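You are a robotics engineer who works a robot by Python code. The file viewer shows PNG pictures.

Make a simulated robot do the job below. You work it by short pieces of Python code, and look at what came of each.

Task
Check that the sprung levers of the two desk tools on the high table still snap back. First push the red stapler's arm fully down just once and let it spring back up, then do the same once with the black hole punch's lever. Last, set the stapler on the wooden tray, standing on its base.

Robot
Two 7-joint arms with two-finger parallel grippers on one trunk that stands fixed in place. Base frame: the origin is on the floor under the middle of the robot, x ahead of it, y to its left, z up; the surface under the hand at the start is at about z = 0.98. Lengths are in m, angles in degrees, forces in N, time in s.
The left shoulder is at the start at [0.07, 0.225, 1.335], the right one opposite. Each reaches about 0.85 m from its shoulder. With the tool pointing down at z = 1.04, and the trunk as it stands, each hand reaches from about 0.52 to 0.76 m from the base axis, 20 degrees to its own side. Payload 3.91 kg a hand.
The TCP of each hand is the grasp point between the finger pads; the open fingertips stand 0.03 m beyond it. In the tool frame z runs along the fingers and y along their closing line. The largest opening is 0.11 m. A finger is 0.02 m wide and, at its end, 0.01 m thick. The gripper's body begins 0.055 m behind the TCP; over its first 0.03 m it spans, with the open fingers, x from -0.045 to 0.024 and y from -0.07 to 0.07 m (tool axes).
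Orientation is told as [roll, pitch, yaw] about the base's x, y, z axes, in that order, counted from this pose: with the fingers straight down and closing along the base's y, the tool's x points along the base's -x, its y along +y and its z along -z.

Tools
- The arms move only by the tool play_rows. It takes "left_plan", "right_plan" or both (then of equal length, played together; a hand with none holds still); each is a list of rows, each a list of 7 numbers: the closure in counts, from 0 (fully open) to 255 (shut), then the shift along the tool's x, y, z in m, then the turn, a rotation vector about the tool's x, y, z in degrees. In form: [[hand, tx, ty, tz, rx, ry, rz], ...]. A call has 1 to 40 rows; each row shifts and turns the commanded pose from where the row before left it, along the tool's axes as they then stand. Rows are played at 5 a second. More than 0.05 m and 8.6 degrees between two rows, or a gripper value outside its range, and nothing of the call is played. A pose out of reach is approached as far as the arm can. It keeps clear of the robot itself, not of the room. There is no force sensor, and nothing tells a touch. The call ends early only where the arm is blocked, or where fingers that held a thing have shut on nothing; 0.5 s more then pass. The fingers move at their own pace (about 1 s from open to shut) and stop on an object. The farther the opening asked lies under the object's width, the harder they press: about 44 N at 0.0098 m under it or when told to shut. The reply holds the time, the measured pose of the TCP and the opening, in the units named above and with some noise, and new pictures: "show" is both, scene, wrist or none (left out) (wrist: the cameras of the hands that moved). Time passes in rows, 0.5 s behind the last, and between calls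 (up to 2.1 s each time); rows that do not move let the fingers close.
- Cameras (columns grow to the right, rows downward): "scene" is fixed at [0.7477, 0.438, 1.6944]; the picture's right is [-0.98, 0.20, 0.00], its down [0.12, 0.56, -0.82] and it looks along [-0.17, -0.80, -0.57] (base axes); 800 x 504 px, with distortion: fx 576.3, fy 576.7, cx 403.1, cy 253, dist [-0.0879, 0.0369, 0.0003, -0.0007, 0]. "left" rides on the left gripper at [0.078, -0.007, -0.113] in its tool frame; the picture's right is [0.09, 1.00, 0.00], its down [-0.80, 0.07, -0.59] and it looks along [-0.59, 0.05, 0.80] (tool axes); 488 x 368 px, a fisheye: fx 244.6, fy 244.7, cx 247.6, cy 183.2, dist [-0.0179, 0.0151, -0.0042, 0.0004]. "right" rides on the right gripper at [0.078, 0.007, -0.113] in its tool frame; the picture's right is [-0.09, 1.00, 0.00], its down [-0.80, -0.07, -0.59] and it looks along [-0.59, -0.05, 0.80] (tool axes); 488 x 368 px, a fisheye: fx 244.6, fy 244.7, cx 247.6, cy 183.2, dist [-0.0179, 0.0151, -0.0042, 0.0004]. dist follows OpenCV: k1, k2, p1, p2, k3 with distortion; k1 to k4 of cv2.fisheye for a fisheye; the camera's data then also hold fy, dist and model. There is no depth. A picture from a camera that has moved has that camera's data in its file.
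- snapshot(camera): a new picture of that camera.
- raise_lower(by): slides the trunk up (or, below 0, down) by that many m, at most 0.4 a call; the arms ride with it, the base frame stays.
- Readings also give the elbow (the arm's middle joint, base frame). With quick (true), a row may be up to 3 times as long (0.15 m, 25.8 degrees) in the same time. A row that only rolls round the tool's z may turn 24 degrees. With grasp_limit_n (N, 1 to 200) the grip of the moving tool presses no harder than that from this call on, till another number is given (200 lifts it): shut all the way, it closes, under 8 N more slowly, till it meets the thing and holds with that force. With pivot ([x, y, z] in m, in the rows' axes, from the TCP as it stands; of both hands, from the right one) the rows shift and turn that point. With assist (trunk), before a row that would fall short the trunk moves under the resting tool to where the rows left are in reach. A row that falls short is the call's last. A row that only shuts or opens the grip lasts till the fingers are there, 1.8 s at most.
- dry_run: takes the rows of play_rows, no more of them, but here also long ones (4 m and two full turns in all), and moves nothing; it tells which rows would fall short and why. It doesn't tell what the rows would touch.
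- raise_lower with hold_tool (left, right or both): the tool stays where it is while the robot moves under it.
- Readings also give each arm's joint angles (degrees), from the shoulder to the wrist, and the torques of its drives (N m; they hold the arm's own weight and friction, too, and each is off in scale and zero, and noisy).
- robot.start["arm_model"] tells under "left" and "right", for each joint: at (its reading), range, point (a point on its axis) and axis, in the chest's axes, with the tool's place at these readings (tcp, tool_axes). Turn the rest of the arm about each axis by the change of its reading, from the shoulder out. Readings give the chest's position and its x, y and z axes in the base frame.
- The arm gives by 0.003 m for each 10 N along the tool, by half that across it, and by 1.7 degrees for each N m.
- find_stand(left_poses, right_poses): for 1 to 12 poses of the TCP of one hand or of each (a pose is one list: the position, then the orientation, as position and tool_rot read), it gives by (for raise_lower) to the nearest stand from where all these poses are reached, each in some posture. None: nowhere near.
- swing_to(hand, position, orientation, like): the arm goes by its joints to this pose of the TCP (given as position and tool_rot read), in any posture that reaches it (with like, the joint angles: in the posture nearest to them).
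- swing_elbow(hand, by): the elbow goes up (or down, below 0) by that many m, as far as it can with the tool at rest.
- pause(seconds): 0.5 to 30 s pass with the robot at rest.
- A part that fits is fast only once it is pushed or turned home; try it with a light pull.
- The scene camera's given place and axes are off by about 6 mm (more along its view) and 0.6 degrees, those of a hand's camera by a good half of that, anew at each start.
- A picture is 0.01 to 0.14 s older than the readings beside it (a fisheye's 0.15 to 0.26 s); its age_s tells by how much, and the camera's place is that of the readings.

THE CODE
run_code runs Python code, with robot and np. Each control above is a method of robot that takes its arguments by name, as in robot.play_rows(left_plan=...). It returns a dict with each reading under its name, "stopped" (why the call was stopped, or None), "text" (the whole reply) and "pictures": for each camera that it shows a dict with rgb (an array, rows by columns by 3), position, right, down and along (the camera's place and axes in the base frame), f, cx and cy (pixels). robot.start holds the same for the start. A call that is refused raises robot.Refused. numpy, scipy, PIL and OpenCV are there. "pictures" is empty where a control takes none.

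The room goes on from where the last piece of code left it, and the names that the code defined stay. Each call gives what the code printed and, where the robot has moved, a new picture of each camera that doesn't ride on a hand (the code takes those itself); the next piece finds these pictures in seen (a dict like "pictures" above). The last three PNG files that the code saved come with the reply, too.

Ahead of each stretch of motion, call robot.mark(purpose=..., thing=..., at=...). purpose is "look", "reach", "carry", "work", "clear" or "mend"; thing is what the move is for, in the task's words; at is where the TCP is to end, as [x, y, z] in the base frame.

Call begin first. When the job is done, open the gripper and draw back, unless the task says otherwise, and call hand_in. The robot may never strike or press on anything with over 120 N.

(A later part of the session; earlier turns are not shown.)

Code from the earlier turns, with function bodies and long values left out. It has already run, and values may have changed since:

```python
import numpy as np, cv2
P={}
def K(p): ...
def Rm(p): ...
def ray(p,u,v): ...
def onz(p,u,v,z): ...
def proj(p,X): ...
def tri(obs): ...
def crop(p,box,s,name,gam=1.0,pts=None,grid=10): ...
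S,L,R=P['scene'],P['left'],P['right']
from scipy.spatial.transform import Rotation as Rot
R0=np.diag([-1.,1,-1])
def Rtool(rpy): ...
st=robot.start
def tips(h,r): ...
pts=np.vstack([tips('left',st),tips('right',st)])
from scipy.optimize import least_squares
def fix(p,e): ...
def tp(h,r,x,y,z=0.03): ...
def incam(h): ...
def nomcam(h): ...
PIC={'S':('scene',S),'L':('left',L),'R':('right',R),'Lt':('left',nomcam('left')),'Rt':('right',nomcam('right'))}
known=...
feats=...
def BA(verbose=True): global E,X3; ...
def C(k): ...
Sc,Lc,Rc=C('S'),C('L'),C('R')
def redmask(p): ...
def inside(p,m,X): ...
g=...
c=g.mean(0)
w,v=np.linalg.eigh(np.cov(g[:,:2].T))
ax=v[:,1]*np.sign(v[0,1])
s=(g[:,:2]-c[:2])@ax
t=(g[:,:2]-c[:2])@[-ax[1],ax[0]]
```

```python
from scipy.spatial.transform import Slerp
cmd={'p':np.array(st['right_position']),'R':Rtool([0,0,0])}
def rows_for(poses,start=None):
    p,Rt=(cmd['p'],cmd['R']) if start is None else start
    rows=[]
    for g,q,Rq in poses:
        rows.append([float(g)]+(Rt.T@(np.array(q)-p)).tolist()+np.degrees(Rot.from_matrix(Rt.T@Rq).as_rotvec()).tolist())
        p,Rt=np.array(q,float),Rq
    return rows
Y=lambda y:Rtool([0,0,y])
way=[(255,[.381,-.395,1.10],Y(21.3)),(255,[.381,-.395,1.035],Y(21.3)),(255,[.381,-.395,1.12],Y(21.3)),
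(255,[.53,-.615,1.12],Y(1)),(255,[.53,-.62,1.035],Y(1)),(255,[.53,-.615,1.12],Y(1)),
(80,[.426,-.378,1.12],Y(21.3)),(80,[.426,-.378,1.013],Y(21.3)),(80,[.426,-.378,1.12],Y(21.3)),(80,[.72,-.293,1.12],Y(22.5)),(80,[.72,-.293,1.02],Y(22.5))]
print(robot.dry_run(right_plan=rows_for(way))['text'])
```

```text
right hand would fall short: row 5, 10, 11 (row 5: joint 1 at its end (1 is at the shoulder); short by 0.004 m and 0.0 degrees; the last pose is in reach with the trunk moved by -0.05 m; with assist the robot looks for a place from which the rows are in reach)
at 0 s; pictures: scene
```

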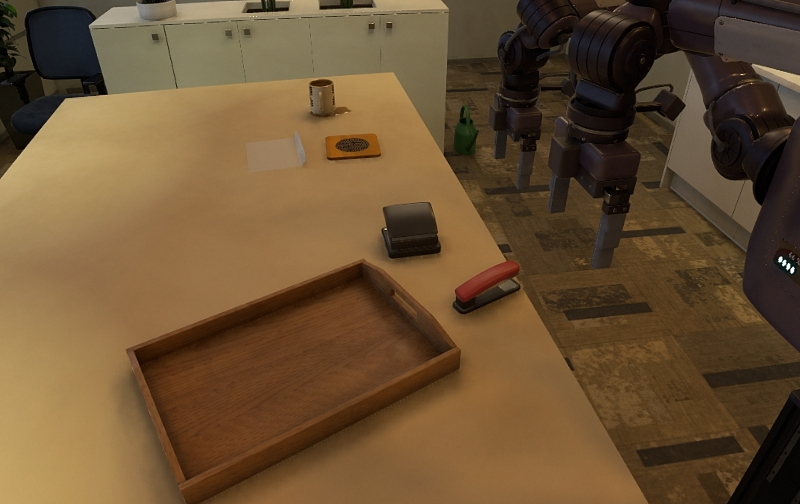

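```python
poses=[[.381,-.395,1.10,0,0,21.3],[.381,-.395,1.03,0,0,21.3],[.53,-.615,1.12,0,0,1],[.53,-.62,1.025,0,0,1],[.426,-.378,1.013,0,0,21.3],[.426,-.378,1.11,0,0,21.3],[.70,-.30,1.11,0,0,22],[.70,-.30,1.02,0,0,22]]
print(robot.find_stand(right_poses=poses)['text'])
AM=st['arm_model']['right']
def fk(q,full=False):
    T=np.eye(4);ax=[];pt=[]
    for i in range(7):
        a=np.array(AM['axis'][i]);a=a/np.linalg.norm(a);p=np.array(AM['point'][i])
        ax.append(T[:3,:3]@a);pt.append(T[:3,:3]@p+T[:3,3])
        M=np.eye(4);M[:3,:3]=Rot.from_rotvec(a*np.radians(q[i]-AM['at'][i])).as_matrix();M[:3,3]=p-M[:3,:3]@p
        T=T@M
    p=T[:3,:3]@AM['tcp']+T[:3,3];Rr=T[:3,:3]@np.array(AM['tool_axes']).T
    return (p,Rr,np.array(ax),np.array(pt)) if full else (p,Rr)
rg=np.array(AM['range']);chest=np.array(st['chest position'])
def ik(p,Rt,q0,dz):
    def f(q):
        a,b=fk(q);m=(q-rg.mean(1))/(rg[:,1]-rg[:,0])*2
        return np.concatenate([(a+chest+[0,0,dz]-p)*1000,np.degrees(Rot.from_matrix(b@Rt.T).as_rotvec())*3,0.5*m**4])
    s=least_squares(f,np.clip(q0,rg[:,0]+.1,rg[:,1]-.1),bounds=rg.T,max_nfev=150);return s.x,np.linalg.norm(s.fun[:6])
for dz in(0,-.06,-.12):
    q=np.array(AM['at']);print(dz)
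    for ps in poses:
        q,e=ik(np.array(ps[:3]),Rtool(ps[3:]),q,dz);print(' ',ps[:3],q.round(0),round(e,1),(fk(q,True)[3][3]+chest+[0,0,dz]).round(2))
```

```text
by: None
0
  [0.381, -0.395, 1.1] [-15. 123.   0. 119. -60.  20. 107.] 0.0 [ 0.13 -0.48  1.49]
  [0.381, -0.395, 1.03] [-30. 118.   4. 116. -55.  11. 107.] 0.0 [ 0.16 -0.49  1.45]
  [0.53, -0.615, 1.12] [-58. 140.  -3.  50. -37.  60. 109.] 0.0 [ 0.27 -0.42  1.44]
  [0.53, -0.62, 1.025] [-66. 140. -10.  54.  -9.  52. 131.] 8.7 [ 0.29 -0.42  1.41]
  [0.426, -0.378, 1.013] [-45. 125.  16. 108. -50.  13. 111.] 0.0 [ 0.21 -0.47  1.45]
  [0.426, -0.378, 1.11] [-27. 126.  14. 112. -61.  23. 110.] 0.0 [ 0.17 -0.46  1.49]
  [0.7, -0.3, 1.11] [-66. 147.  46.  64. -53.  27. 106.] 58.8 [ 0.31 -0.38  1.43]
  [0.7, -0.3, 1.02] [-66. 147.  31.  73. -32.  24. 117.] 78.0 [ 0.31 -0.38  1.43]
-0.06
  [0.381, -0.395, 1.1] [ -6. 128.  -0. 119. -64.  29. 107.] 0.0 [ 0.11 -0.46  1.46]
  [0.381, -0.395, 1.03] [-17. 122.   0. 119. -59.  18. 107.] 0.0 [ 0.13 -0.48  1.42]
  [0.53, -0.615, 1.12] [-53. 143.  -7.  48. -42.  67. 105.] 0.0 [ 0.27 -0.41  1.41]
  [0.53, -0.62, 1.025] [-62. 139.  -3.  49. -29.  59. 115.] 0.0 [ 0.28 -0.42  1.37]
  [0.426, -0.378, 1.013] [-34. 125.  15. 111. -58.  19. 110.] 0.0 [ 0.18 -0.47  1.41]
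  [0.426, -0.378, 1.11] [-19. 130.  12. 111. -65.  31. 108.] 0.0 [ 0.15 -0.45  1.46]
  [0.7, -0.3, 1.11] [-66. 147.  57.  59. -67.  25.  97.] 56.2 [ 0.31 -0.37  1.37]
  [0.7, -0.3, 1.02] [-66. 147.  41.  67. -46.  27. 110.] 62.9 [ 0.31 -0.38  1.37]
-0.12
  [0.381, -0.395, 1.1] [ -0. 133.   1. 117. -68.  38. 104.] 0.0 [ 0.09 -0.44  1.42]
  [0.381, -0.395, 1.03] [ -7. 127.  -0. 119. -63.  27. 107.] 0.0 [ 0.11 -0.46  1.39]
  [0.53, -0.615, 1.12] [-50. 147. -13.  45. -42.  75. 104.] 0.0 [ 0.27 -0.39  1.36]
  [0.53, -0.62, 1.025] [-56. 141.  -6.  49. -37.  64. 108.] 0.0 [ 0.27 -0.41  1.33]
  [0.426, -0.378, 1.013] [-24. 128.  13. 112. -62.  26. 109.] 0.0 [ 0.16 -0.46  1.38]
  [0.426, -0.378, 1.11] [-12. 135.  12. 109. -69.  40. 105.] 0.0 [ 0.14 -0.43  1.42]
  [0.7, -0.3, 1.11] [-66. 147.  68.  54. -78.  19.  90.] 59.7 [ 0.31 -0.37  1.32]
  [0.7, -0.3, 1.02] [-66. 147.  51.  62. -60.  27. 101.] 56.6 [ 0.31 -0.38  1.31]
at 0 s; pictures: scene
```

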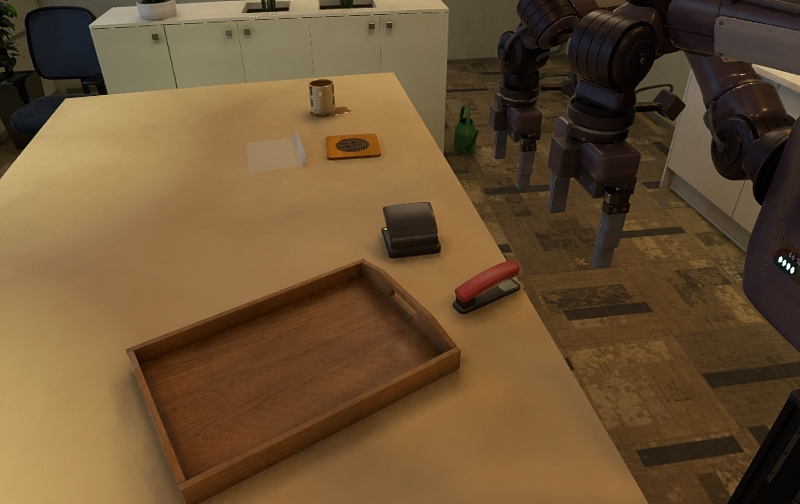

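```python
c1=np.array([.5273,-.2079]);eu=np.array([.9256,.3786]);ev=np.array([.3786,-.9256])
def trayp(u,v): return c1+u*eu+v*ev
for pitch in(-20,-30):
  for dz in(-.08,):
    for u,v in((.13,.14),(.15,.14),(.14,.10)):
        T=trayp(u,v)
        ps2=poses[:4]+[[.43,-.376,1.01,0,pitch,21.3],[.43,-.376,1.11,0,pitch,21.3],[*T,1.11,0,pitch,22],[*T,1.02,0,pitch,22]]
        q=np.array(AM['at']);print(pitch,dz,u,v,robot.find_stand(right_poses=[list(map(float,a)) for a in ps2])['text'])
        for i,ps in enumerate(ps2):
            q,e=ik(np.array(ps[:3]),Rtool(ps[3:]),q,dz)
            if i>=(2 if u==.13 else 6): print(' ',np.round(ps[:3],3),q.round(0),round(e,1))
print(Rtool([0,-25,21.3]))
```

```text
-20 -0.08 0.13 0.14 by: -0.1
  [ 0.53  -0.615  1.12 ] [-51. 144.  -9.  47. -42.  69. 105.] 0.0
  [ 0.53  -0.62   1.025] [-60. 140.  -4.  49. -32.  60. 112.] 0.0
  [ 0.43  -0.376  1.01 ] [-25.  87.  27. 118. -73.  -3.  95.] 0.0
  [ 0.43  -0.376  1.11 ] [  9. 118.  -6. 121. -56.  21. 108.] 0.0
  [ 0.701 -0.288  1.11 ] [-66. 147.  59.  58. -61.  25.  99.] 8.8
  [ 0.701 -0.288  1.02 ] [-66. 147.  41.  67. -38.  25. 113.] 15.5
-20 -0.08 0.15 0.14 by: -0.1
  [ 0.719 -0.281  1.11 ] [-66. 147.  58.  59. -57.  24. 102.] 20.1
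  [ 0.719 -0.281  1.02 ] [-66. 147.  40.  68. -35.  23. 115.] 28.4
-20 -0.08 0.14 0.1 by: -0.1
  [ 0.695 -0.247  1.11 ] [-66. 147.  62.  64. -61.  20. 105.] 12.0
  [ 0.695 -0.247  1.02 ] [-66. 147.  45.  72. -40.  20. 116.] 19.9
-30 -0.08 0.13 0.14 by: -0.1
  [ 0.53  -0.615  1.12 ] [-51. 144.  -9.  47. -42.  69. 105.] 0.0
  [ 0.53  -0.62   1.025] [-60. 140.  -4.  49. -32.  60. 112.] 0.0
  [ 0.43  -0.376  1.01 ] [-38.  74.  42. 122. -69.  -8.  87.] 0.0
  [ 0.43  -0.376  1.11 ] [-41.  82.  63. 123. -82.   4.  96.] 0.0
  [ 0.701 -0.288  1.11 ] [-59. 143.  46.  70. -43.  25. 111.] 0.0
  [ 0.701 -0.288  1.02 ] [-66. 144.  40.  71. -30.  20. 115.] 0.0
-30 -0.08 0.15 0.14 by: -0.1
  [ 0.719 -0.281  1.11 ] [-62. 147.  48.  63. -44.  26. 110.] 0.0
  [ 0.719 -0.281  1.02 ] [-66. 147.  37.  69. -26.  21. 118.] 7.9
-30 -0.08 0.14 0.1 by: -0.1
  [ 0.695 -0.247  1.11 ] [-59. 145.  50.  73. -45.  21. 114.] 0.0
  [ 0.695 -0.247  1.02 ] [-66. 146.  42.  74. -32.  16. 119.] 0.0
[[-0.8444 -0.3633  0.3937]
 [-0.3292  0.9317  0.1535]
 [-0.4226  0.     -0.9063]]
at 0 s; pictures: scene
```

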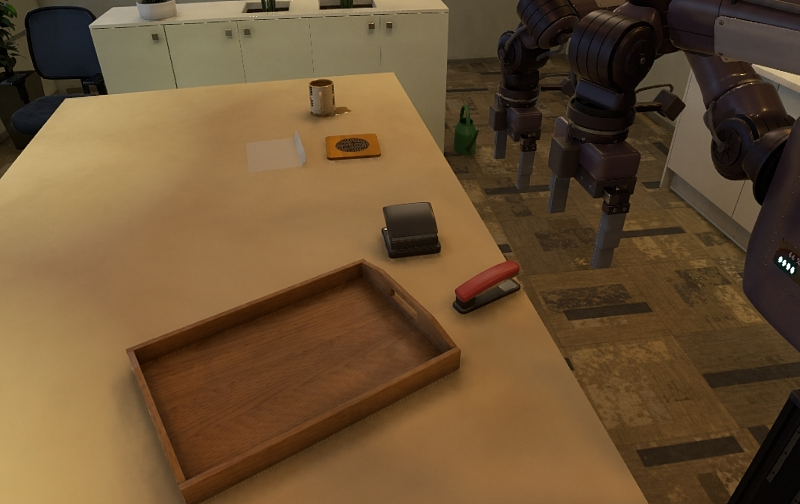

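```python
robot.mark(purpose='reach',thing="red stapler's arm",at=[.377,-.4445,1.14])
r=robot.raise_lower(by=-0.10);print(r['text'])
def handpic(key,n=4):
    rs=[robot.snapshot(camera='right') for _ in range(n)]
    ps=[a['pictures']['right'] for a in rs];p=dict(ps[-1])
    for k in('position','right','down','along'): p[k]=np.mean([a[k] for a in ps],0)
    p['rgb']=np.mean([a['rgb'] for a in ps[1:]],0).astype(np.uint8)
    PIC[key]=('right',p);return rs[-1]
r1=handpic('R1');print(r1['text'])
crop(C('R1'),(80,20,400,230),4,'r.png',0.7,np.array(list(X3.values())),grid=20)
```

```text
clock: 1.8
left_position: [0.4364, -0.0817, 1.243]
left_tool_rot: [0.2, 0.0, 0.0]
left_opening: 0.11
left_joint angles: [144.4, -9.3, -112.0, 70.3, -84.0, 60.3, 161.7]
left_joint torques: [13.61, 8.67, 4.04, -3.74, 0.22, -0.13, -0.09]
left_elbow: [0.2473, 0.1593, 1.4692]
right_position: [0.3767, -0.442, 1.1412]
right_tool_rot: [0.0, 0.0, -0.1]
right_opening: 0.1099
right_joint angles: [3.2, 124.7, 3.4, 109.0, -83.9, 34.8, 111.0]
right_joint torques: [7.42, 10.68, 6.12, -3.46, 0.24, -0.09, 0.1]
right_elbow: [0.0817, -0.4737, 1.4059]
trunk travel left (down, up): [-0.73, 0.21]
chest position: [0.0036, -0.0031, 1.2349]
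chest axes: [[1.0, 0.0, -0.0028], [0.0, 1.0, 0.0023], [0.0028, -0.0023, 1.0]]
taken
at 2 s; pictures: scene, r.png
```

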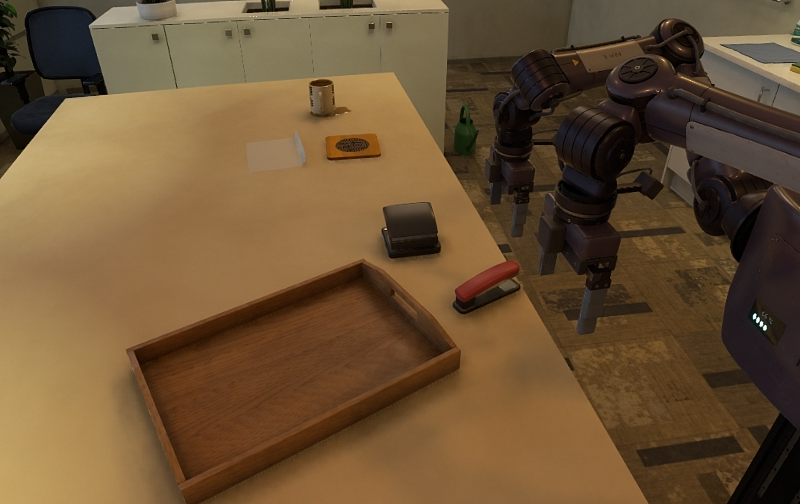

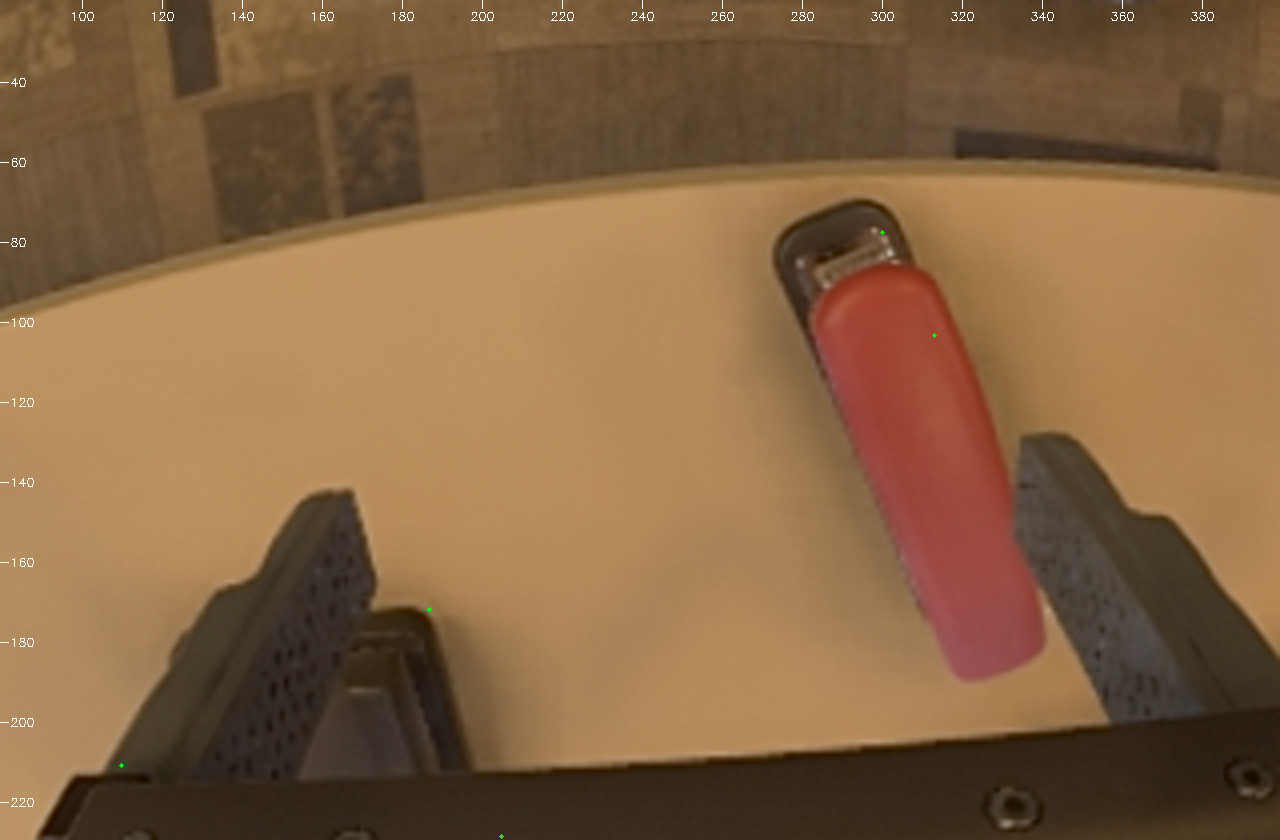

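```python
p=PIC['R1'][1]
def tcp_from_cam(p):
    n=nomcam('right');U,_,Vt=np.linalg.svd(Rm(p)@Rm(n).T);Rt=U@Vt
    return p['position']-Rt@n['position'],Rt
print(tcp_from_cam(p))
cmd={'p':np.array([.3765,-.4432,1.1405]),'R':Y(0)}
chest=np.array(r['chest position'])
Pt=lambda pitch,yaw:Rtool([0,pitch,yaw])
for pitch in(-20,-25,-30):
    T=trayp(.125,.13)
    w=way[:6]+[(80,[.43,-.376,1.11],Pt(pitch,21.3)),(80,[.43,-.376,1.01],Pt(pitch,21.3)),(80,[.43,-.376,1.11],Pt(pitch,21.3)),(80,[*T,1.11],Pt(pitch,21.3)),(80,[*T,1.02],Pt(pitch,21.3))]
    print(pitch,robot.dry_run(right_plan=rows_for(w))['text'])
def seg(p1,R1,n,g,start=None,ease=True):
    p0,Ra=(cmd['p'],cmd['R']) if start is None else start
    sl=Slerp([0,1],Rot.from_matrix([Ra,R1]));out=[]
    for i in range(1,n+1):
        t=i/n
        if ease: t=0.5*t+0.5*(3*t*t-2*t**3)
        out.append((g,np.array(p0)+(np.array(p1)-p0)*t,sl(min(t,1)).as_matrix()))
    return out
LOG=[]
def play(poses,**kw):
    r=robot.play_rows(right_plan=rows_for(poses),**kw)
    cmd['p'],cmd['R']=np.array(poses[-1][1],float),poses[-1][2]
    LOG.append((cmd['p'].copy(),r))
    print('stopped',r['stopped'],'cmd',cmd['p'],'meas',r['right_position'],r['right_tool_rot'],'open',r['right_opening'])
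    print(' q',r['right_joint angles'],'tau',r['right_joint torques'],'chest',r['chest position'])
    return r
H=np.array([.381,-.394,1.09])
robot.mark(purpose='reach',thing="red stapler's arm",at=H.tolist())
r=play(seg(H,Y(21.3),6,255));print(r['text'])
handpic('R2');print(tcp_from_cam(PIC['R2'][1]))
def scenepic(key,n=3):
    ps=[robot.snapshot(camera='scene')['pictures']['scene'] for _ in range(n)];p=dict(ps[-1]);p['rgb']=np.mean([a['rgb'] for a in ps],0).astype(np.uint8);PIC[key]=('scene',p)
def leftpic(key,n=3):
    ps=[robot.snapshot(camera='left')['pictures']['left'] for _ in range(n)];p=dict(ps[-1]);p['rgb']=np.mean([a['rgb'] for a in ps],0).astype(np.uint8)
    for k in('position','right','down','along'): p[k]=np.mean([a[k] for a in ps],0)
    PIC[key]=('left',p)
scenepic('S2');leftpic('L2')
crop(C('R2'),(130,40,370,230),5,'r.png',0.7,grid=20)
crop(C('S2'),(440,215,550,325),9,'a.png',0.7,tips('right',r))
crop(C('L2'),(0,10,140,150),7,'l.png',0.7,tips('right',r))
```

```text
(array([ 0.3754, -0.4425,  1.1401]), array([[-1.    , -0.0007,  0.0007],
       [-0.0007,  1.    ,  0.0027],
       [-0.0007,  0.0027, -1.    ]]))
-20 right hand would fall short: row 10, 11 (row 10: joint 1, 2 at its end (1 is at the shoulder); short by 0.012 m and 0.0 degrees; another posture of the arm reaches the last pose; with assist the robot looks for a place from which the rows are in reach)
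-25 every row is in reach
-30 every row is in reach
stopped None cmd [ 0.381 -0.394  1.09 ] meas [0.3805, -0.3947, 1.0914] [-0.1, -0.1, 21.2] open 0.0
 q [-1.4, 128.1, 2.0, 119.3, -69.0, 32.3, 105.5] tau [8.42, 10.44, 6.11, -3.46, 0.04, 0.03, 0.1] chest [0.0041, -0.003, 1.2351]
clock: 4.1
left_position: [0.4357, -0.0823, 1.2436]
left_tool_rot: [0.2, 0.1, 0.0]
left_opening: 0.11
left_joint angles: [144.2, -9.3, -112.0, 70.3, -84.0, 60.2, 161.8]
left_joint torques: [14.46, 8.18, 3.99, -3.83, 0.15, 0.03, -0.17]
left_elbow: [0.2473, 0.1593, 1.4692]
right_position: [0.3805, -0.3947, 1.0914]
right_tool_rot: [-0.1, -0.1, 21.2]
right_opening: 0.0
right_joint angles: [-1.4, 128.1, 2.0, 119.3, -69.0, 32.3, 105.5]
right_joint torques: [8.42, 10.44, 6.11, -3.46, 0.04, 0.03, 0.1]
right_elbow: [0.0968, -0.4609, 1.4191]
right joints allow a turn about the tool's z of: [70.0, -280.0]
trunk travel left (down, up): [-0.73, 0.21]
chest position: [0.0041, -0.003, 1.2351]
chest axes: [[1.0, 0.0, -0.0032], [0.0, 1.0, 0.0022], [0.0032, -0.0022, 1.0]]
(array([ 0.3802, -0.3942,  1.0908]), array([[-0.9319, -0.3628,  0.0037],
       [-0.3628,  0.9319,  0.0003],
       [-0.0036, -0.001 , -1.    ]]))
at 4 s; pictures: scene, r.png, a.png, l.png
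```

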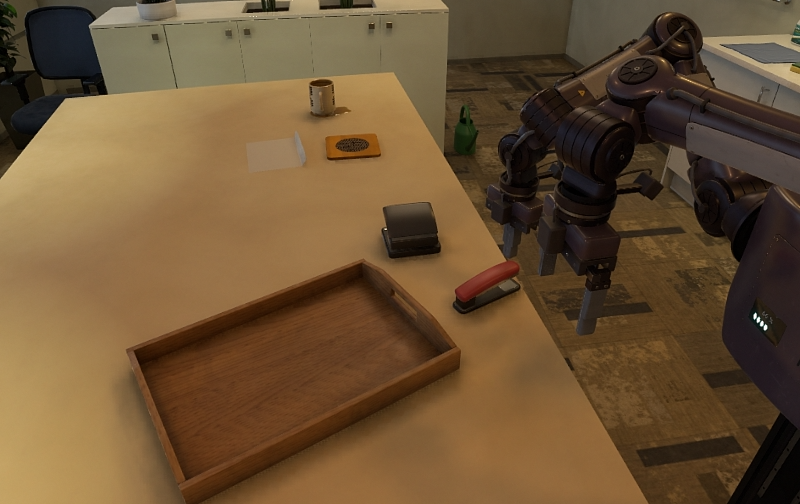

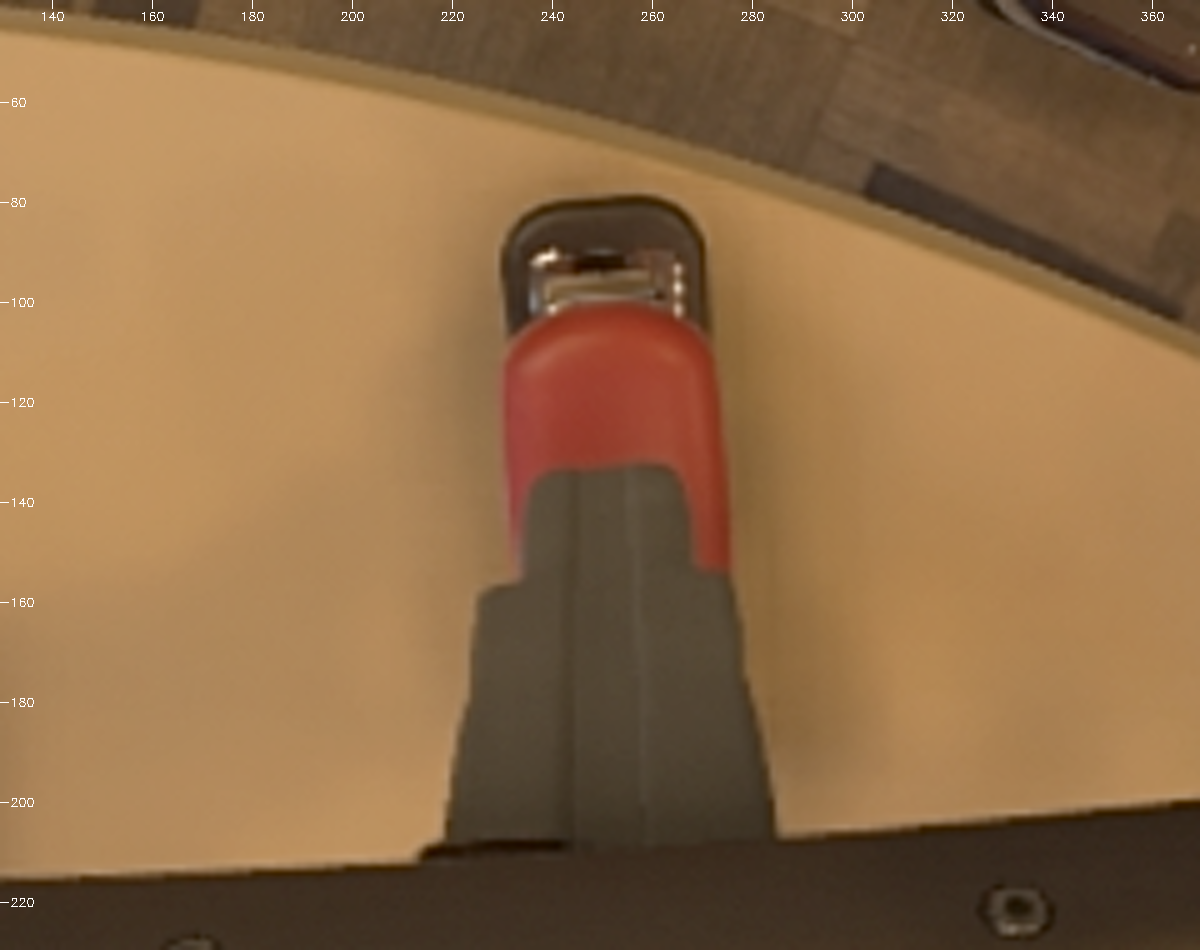

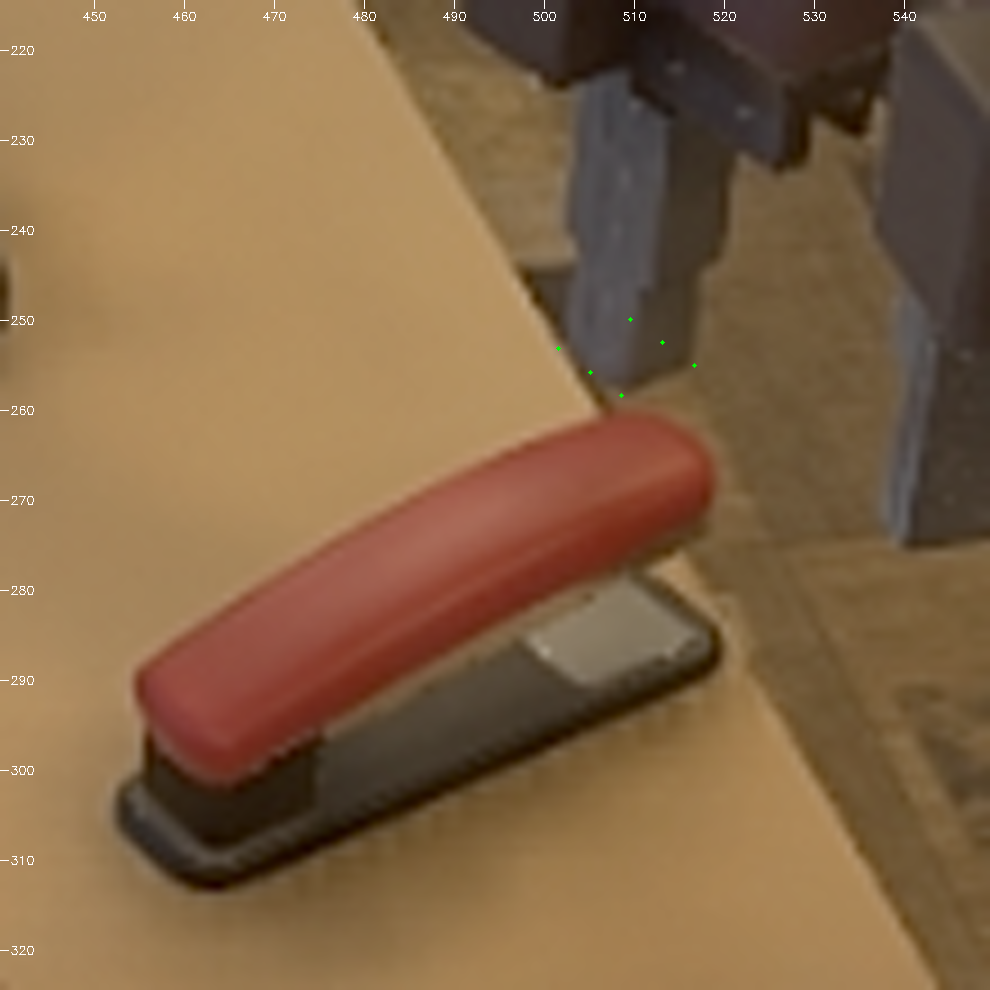

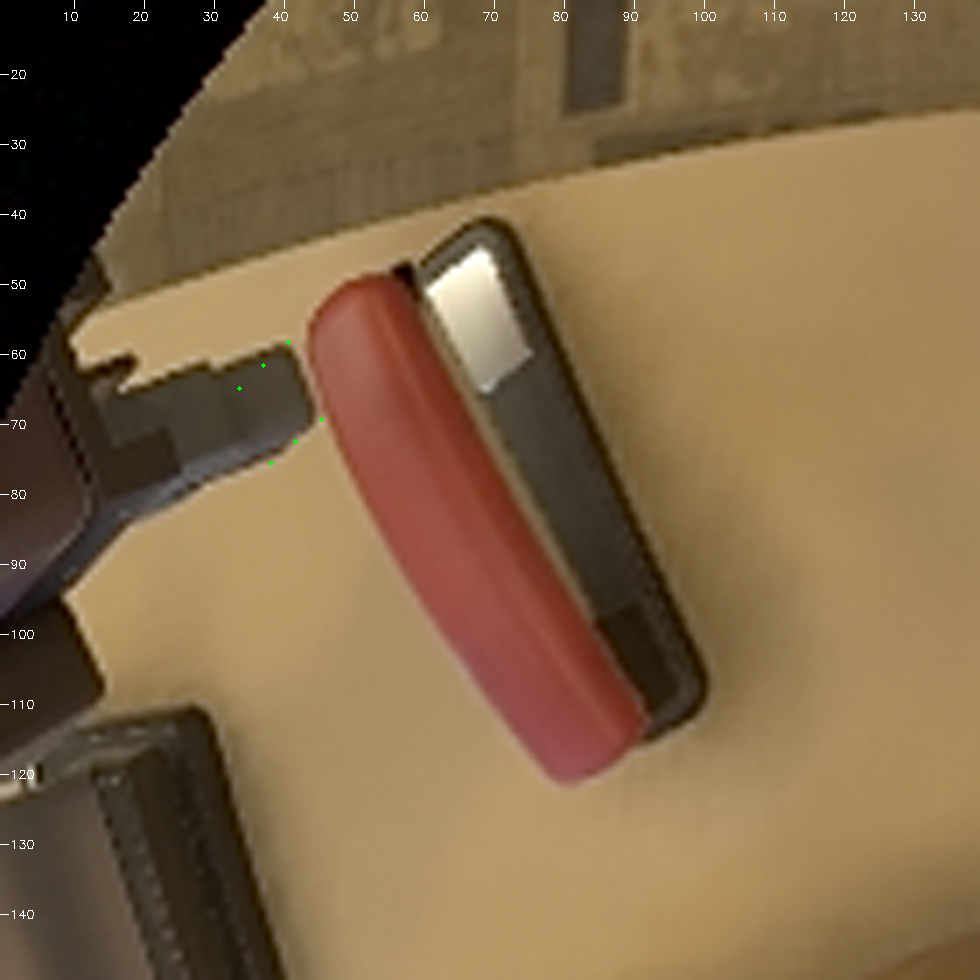

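```python
a=np.radians(21.3);es=np.array([np.cos(a),np.sin(a),0]);et=np.array([-np.sin(a),np.cos(a),0]);O=np.array([.4256,-.3765,0])
stz=lambda X:np.stack([(X-O)@es,(X-O)@et,np.asarray(X)[...,2]],-1)
def T3(*o):
    X,e=tri([(C(k),u,v) for k,u,v in o]);return X,stz(X),np.round(e,4)
print('mag fl',T3(('R2',260.5,93),('L2',58,46.5),('S2',518,273.3),('R1',299,80)))
print('anvil fl',T3(('R2',265,89),('L2',68.7,44.7),('S2',516.7,285)))
g=np.stack(np.meshgrid(np.arange(-.08,.08,.001),np.arange(-.025,.025,.001),np.arange(.99,1.08,.001),indexing='ij'),-1).reshape(-1,3)
G=O+g[:,:1]*es+g[:,1:2]*et+g[:,2:]*[0,0,1]
for k in('S2','L','L2','R'): p=C(k);G=G[inside(p,redmask(p),G)]
g=stz(G)
for s0 in np.arange(-.07,.075,.01):
    m=abs(g[:,0]-s0)<.0006
    if m.any(): print(round(s0,3),g[m,1].min().round(3),g[m,1].max().round(3),[ (g[m&(abs(g[:,1]-t)<.0006),2].max().round(3) if (m&(abs(g[:,1]-t)<.0006)).any() else 0) for t in(-.012,-.006,0)])
for uv in((229.7,92),(270.7,92),(250,78.5)): print('base',stz(onz(C('R2'),*uv,.986)))
for uv in((230.3,125),(273.5,125),(231.5,150),(275.5,150),(250,100)): print('red',stz(onz(C('R2'),*uv,1.03)))
```

```text
mag fl (array([ 0.3569, -0.3932,  1.0129]), array([-0.07  ,  0.0094,  1.0129]), array([0.0002, 0.0007, 0.0009, 0.0004]))
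anvil fl (array([ 0.3587, -0.3878,  0.9889]), array([-0.0665,  0.0137,  0.9889]), array([0.0002, 0.0007, 0.0008]))
-0.07 -0.002 -0.0 [0, 0, np.float64(1.028)]
-0.06 -0.017 0.017 [np.float64(1.034), np.float64(1.04), np.float64(1.043)]
-0.05 -0.017 0.018 [np.float64(1.035), np.float64(1.042), np.float64(1.048)]
-0.04 -0.018 0.019 [np.float64(1.036), np.float64(1.043), np.float64(1.048)]
-0.03 -0.018 0.019 [np.float64(1.037), np.float64(1.043), np.float64(1.049)]
-0.02 -0.019 0.019 [np.float64(1.037), np.float64(1.043), np.float64(1.049)]
-0.01 -0.019 0.019 [np.float64(1.036), np.float64(1.042), np.float64(1.048)]
0.0 -0.019 0.019 [np.float64(1.035), np.float64(1.041), np.float64(1.048)]
0.01 -0.019 0.019 [np.float64(1.033), np.float64(1.04), np.float64(1.046)]
0.02 -0.019 0.019 [np.float64(1.031), np.float64(1.038), np.float64(1.044)]
0.03 -0.019 0.018 [np.float64(1.028), np.float64(1.035), np.float64(1.042)]
0.04 -0.019 0.018 [np.float64(1.027), np.float64(1.033), np.float64(1.04)]
0.05 -0.019 0.017 [np.float64(1.024), np.float64(1.03), np.float64(1.037)]
0.06 -0.018 0.017 [np.float64(1.021), np.float64(1.028), np.float64(1.034)]
0.07 -0.006 -0.006 [0, np.float64(1.008), 0]
base [-0.0656 -0.0177  0.986 ]
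base [-0.0624  0.0189  0.986 ]
base [-0.0765  0.0016  0.986 ]
red [-0.0516 -0.0157  1.03  ]
red [-0.0488  0.017   1.03  ]
red [-0.0297 -0.0175  1.03  ]
red [-0.0267  0.0177  1.03  ]
red [-0.0702  0.001   1.03  ]
at 4 s; pictures: none, as the robot has not moved
```

```python
Q=np.array([.3805,-.3935,1.042])
robot.mark(purpose='work',thing="red stapler's arm",at=[.3805,-.3935,1.048])
r=play(seg(Q,Y(21.3),8,255))
def look(i):
    handpic('R%d'%i,6);p,Rt=tcp_from_cam(PIC['R%d'%i][1]);print('tcp avg',p,'err',p-cmd['p'])
    scenepic('S%d'%i);leftpic('L%d'%i)
look(3)
def stcrops(i):
    crop(C('R%d'%i),(130,40,370,230),5,'r.png',0.7,grid=20)
    crop(C('S%d'%i),(440,215,550,325),9,'a.png',0.7)
    crop(C('L%d'%i),(0,10,140,150),7,'l.png',0.7)
stcrops(3)
```

```text
stopped None cmd [ 0.3805 -0.3935  1.042 ] meas [0.3777, -0.3944, 1.0529] [-0.7, -0.4, 21.0] open 0.0
 q [-5.8, 125.1, 0.8, 120.3, -65.7, 26.0, 107.1] tau [1.09, 5.4, 2.99, -0.07, 1.96, 0.18, 0.05] chest [-0.0006, -0.0012, 1.2351]
tcp avg [ 0.3783 -0.3942  1.0517] err [-0.0022 -0.0007  0.0097]
at 6 s; pictures: scene, r.png, a.png, l.png
```

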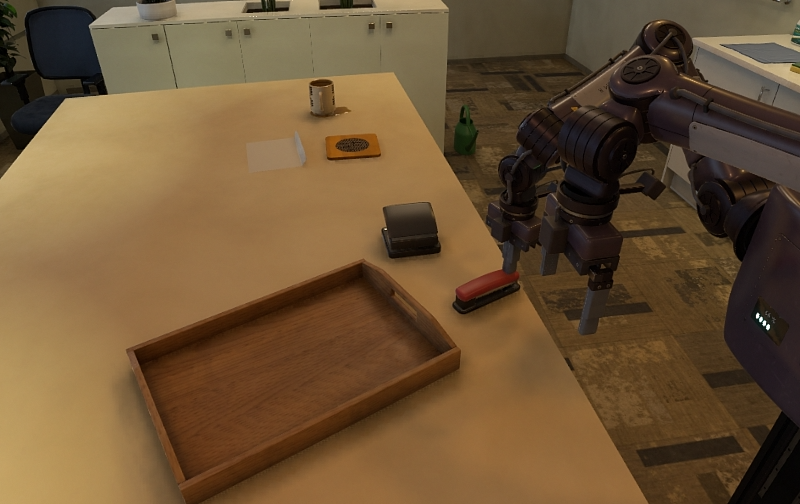

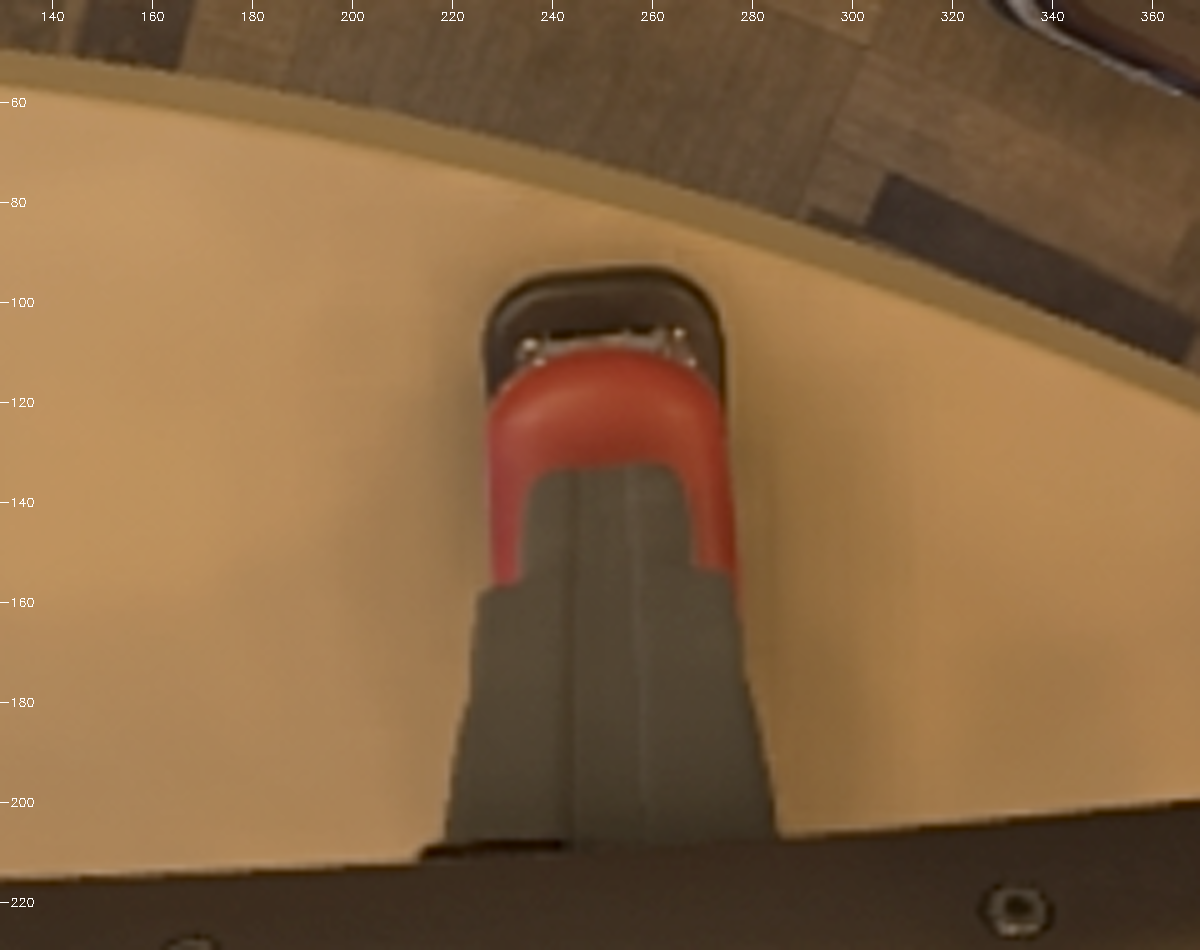

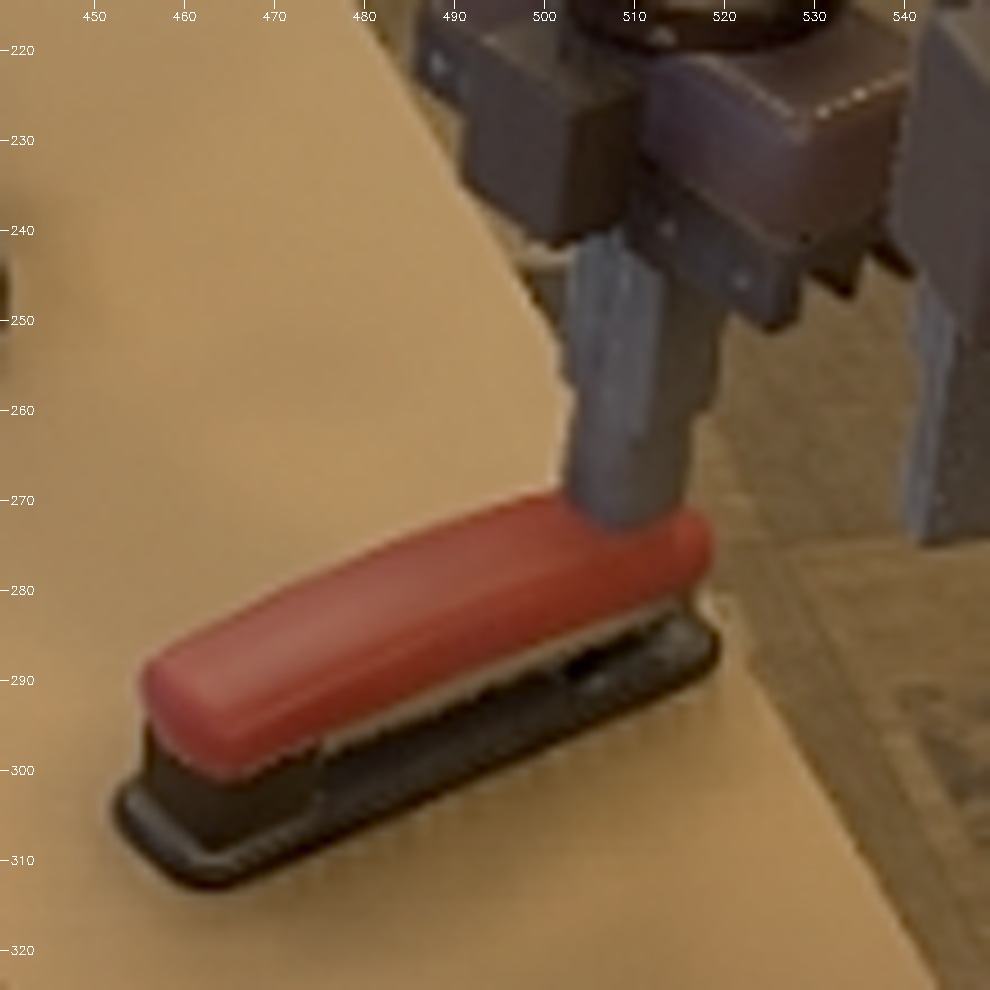

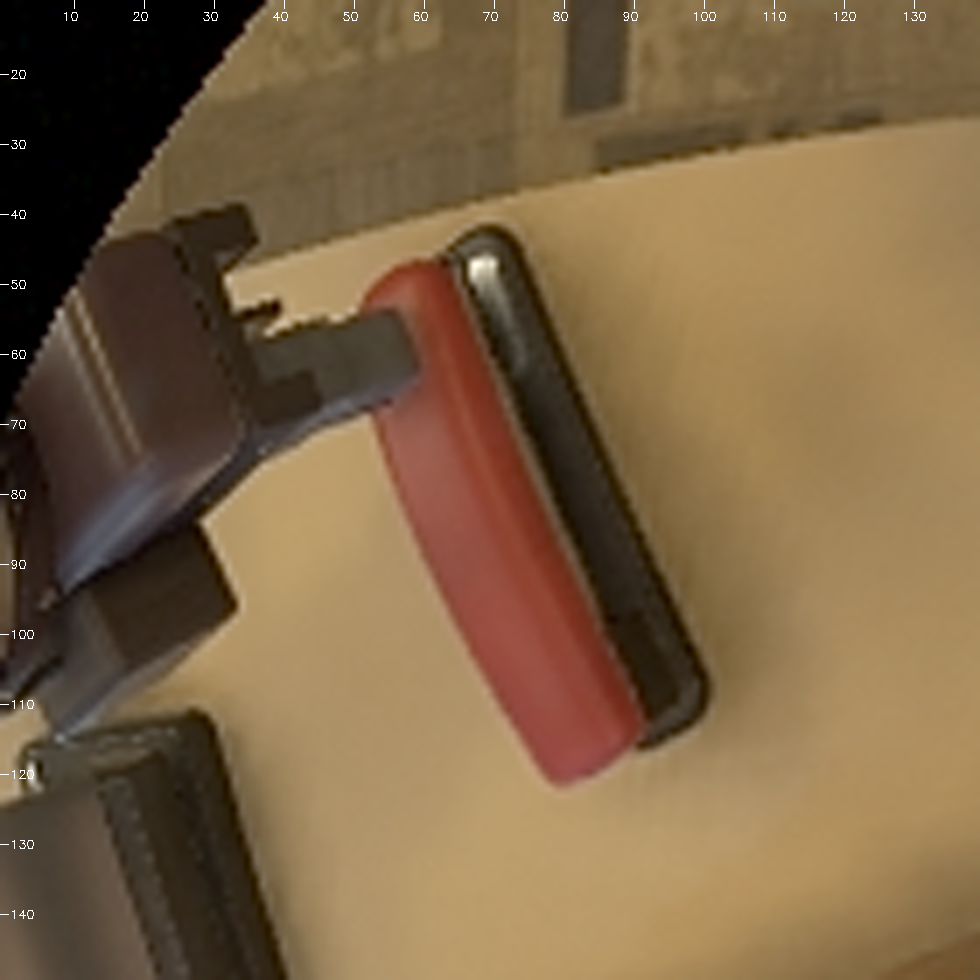

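```python
def force(r,r0):
    p,Rr,ax,pt=fk(np.array(r['right_joint angles']),True);tip=p+Rr[:,2]*.03
    J=np.cross(ax,tip-pt);d=np.array(r['right_joint torques'])-np.array(r0['right_joint torques'])
    return np.linalg.lstsq(J,d,rcond=None)[0]
r_free=LOG[0][1];print(force(r,r_free))
r=play(seg([.381,-.3933,1.035],Y(21.3),3,255));print(force(r,r_free))
look(4);stcrops(4)
```

```text
[  6.2236   5.2438 -26.1353]
stopped None cmd [ 0.381  -0.3933  1.035 ] meas [0.3776, -0.3942, 1.0527] [-0.9, -0.8, 21.1] open 0.0
 q [-6.0, 124.9, 0.9, 120.1, -65.6, 25.5, 107.1] tau [-2.82, 2.39, 0.1, 2.58, 2.89, 0.24, 0.07] chest [-0.0025, 0.0005, 1.2355]
[  8.0711   7.9216 -40.8864]
tcp avg [ 0.3775 -0.3944  1.0511] err [-0.0035 -0.0011  0.0161]
at 7 s; pictures: scene, r.png, a.png, l.png
```

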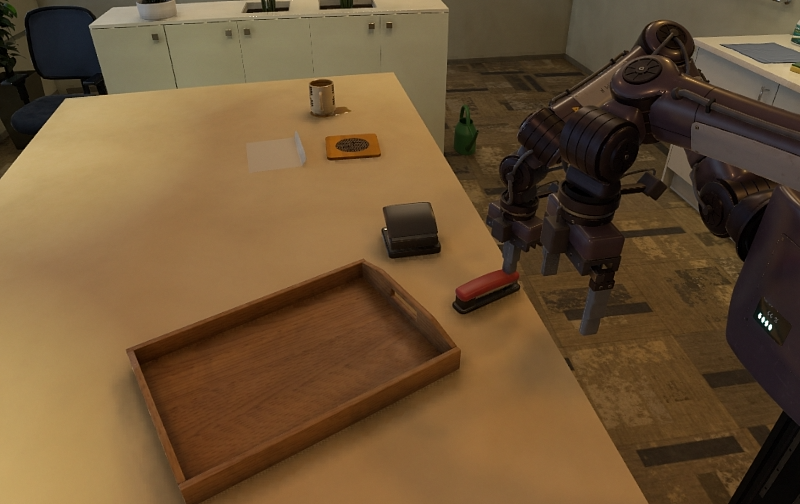

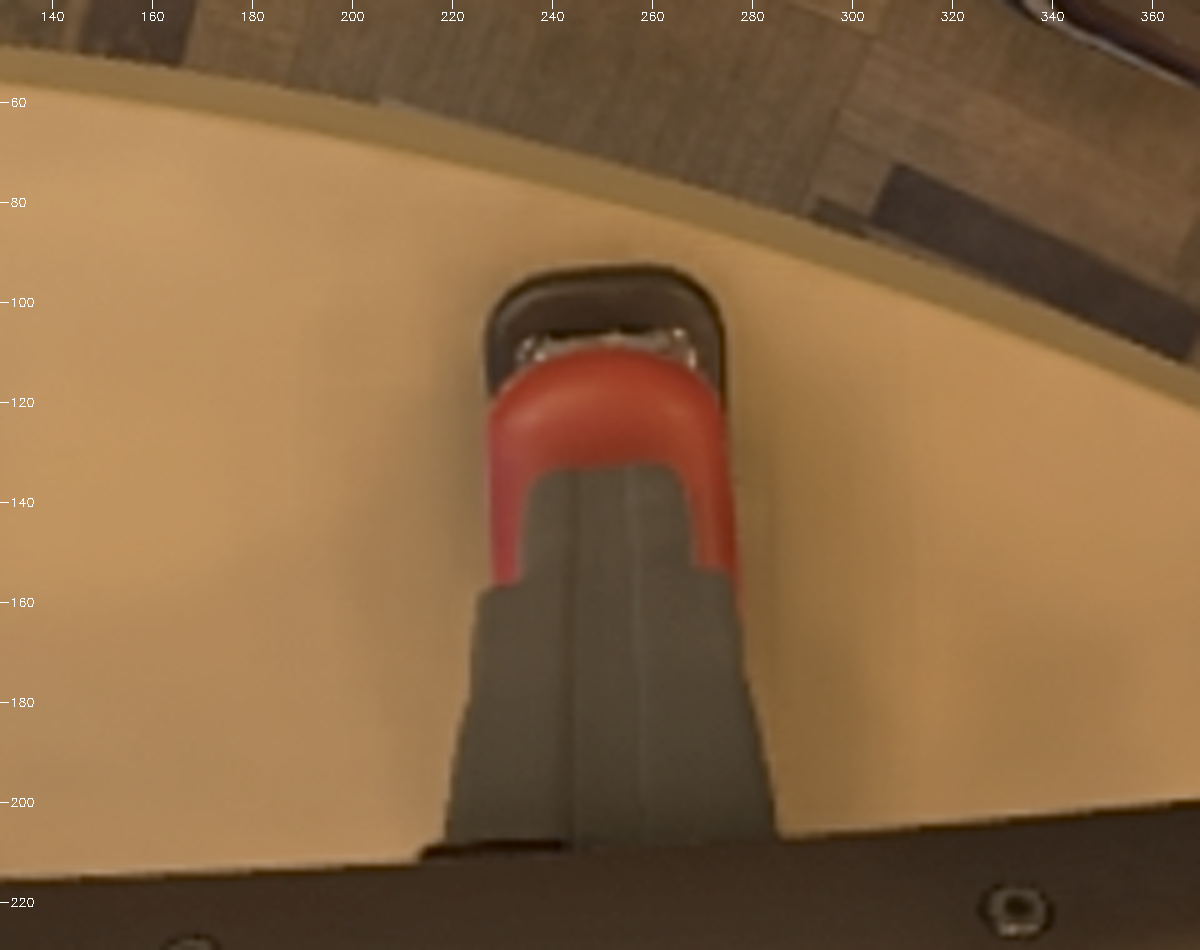

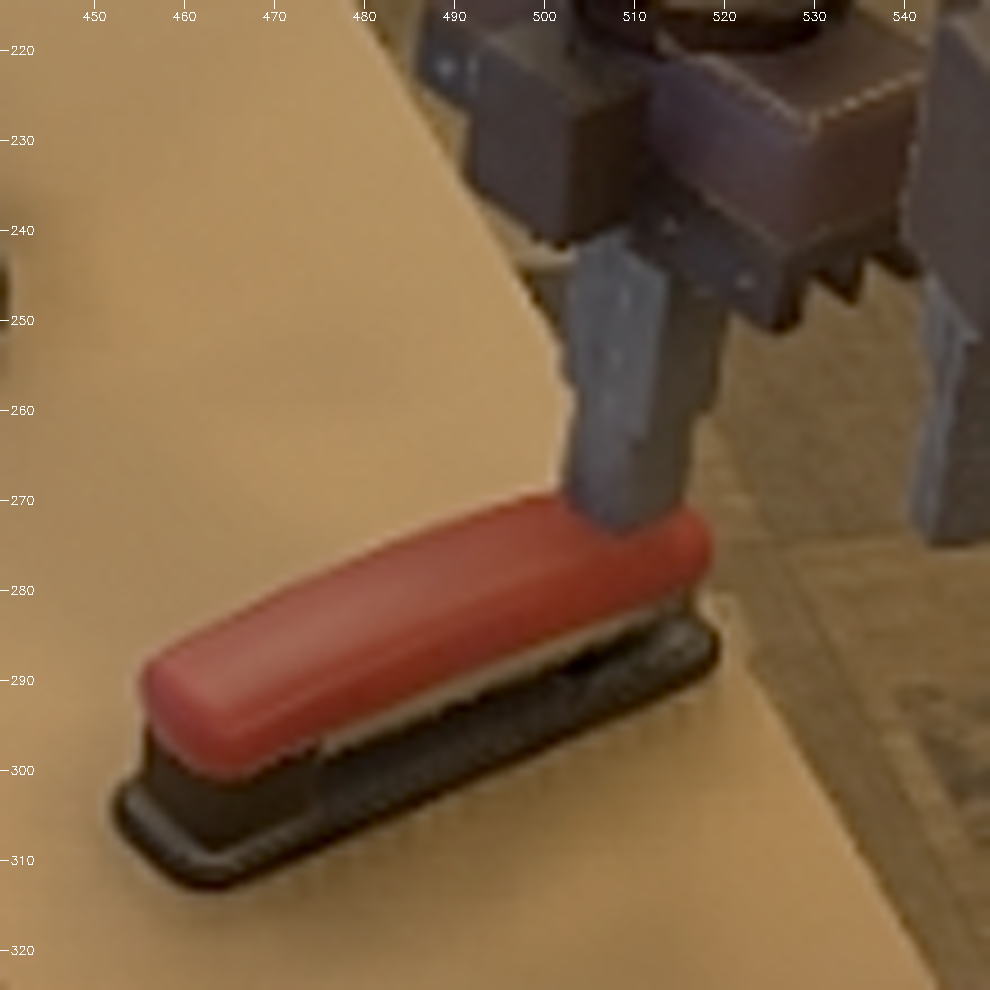

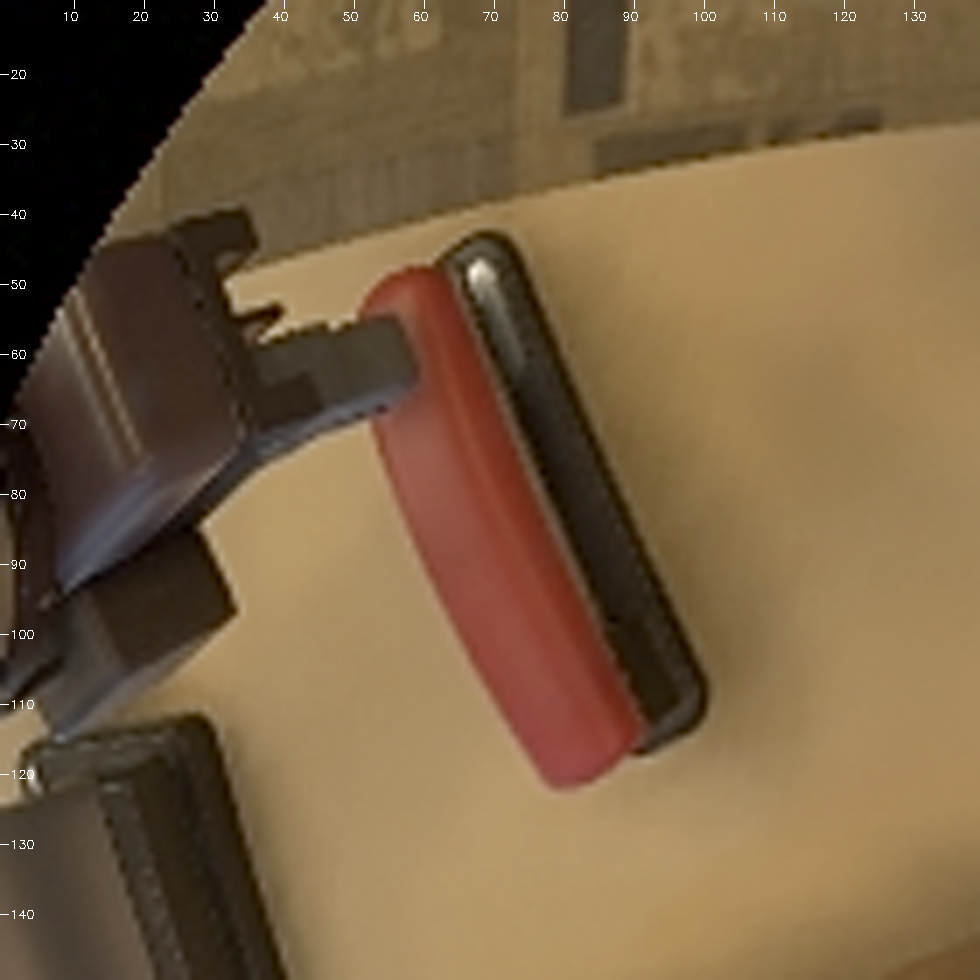

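```python
def ont(k,u,v,t):
    o,d=ray(C(k),u,v);l=(t-(o-O)@et)/(d@et);return stz(o+l*d)
print(ont('S2',518,273.3,.0094),ont('S4',516.3,281.7,.0094),ont('S2',516.7,285,.0137))
print('mag edge',ont('S4',476,298,.0094),ont('S4',500,288.3,.0094),ont('S2',476,296.7,.0094))
W=lambda s,t,z:O+s*es+t*et+[0,0,z]
pts=np.array([W(s,.0094,.989) for s in np.arange(-.069,-.03,.008)])
crop(C('S4'),(490,262,530,298),26,'a.png',0.55,pts,grid=5)
crop(C('S2'),(490,262,530,298),26,'b.png',0.55,pts,grid=5)
crop(C('R4'),(220,85,285,135),16,'r.png',0.6,grid=5)
d=PIC['S4'][1]['rgb'].astype(float)-PIC['S3'][1]['rgb'];print(np.abs(d[272:290,480:520]).mean(),np.abs(d[300:312,455:480]).mean())
```

```text
[-0.0691  0.0094  1.0141] [-0.0676  0.0094  0.9942] [-0.0655  0.0137  0.9898]
mag edge [0.0333 0.0094 0.9986] [-0.0257  0.0094  0.996 ] [0.0336 0.0094 1.0018]
1.2361111111111112 1.0777777777777777
at 7 s; pictures: a.png, b.png, r.png
```

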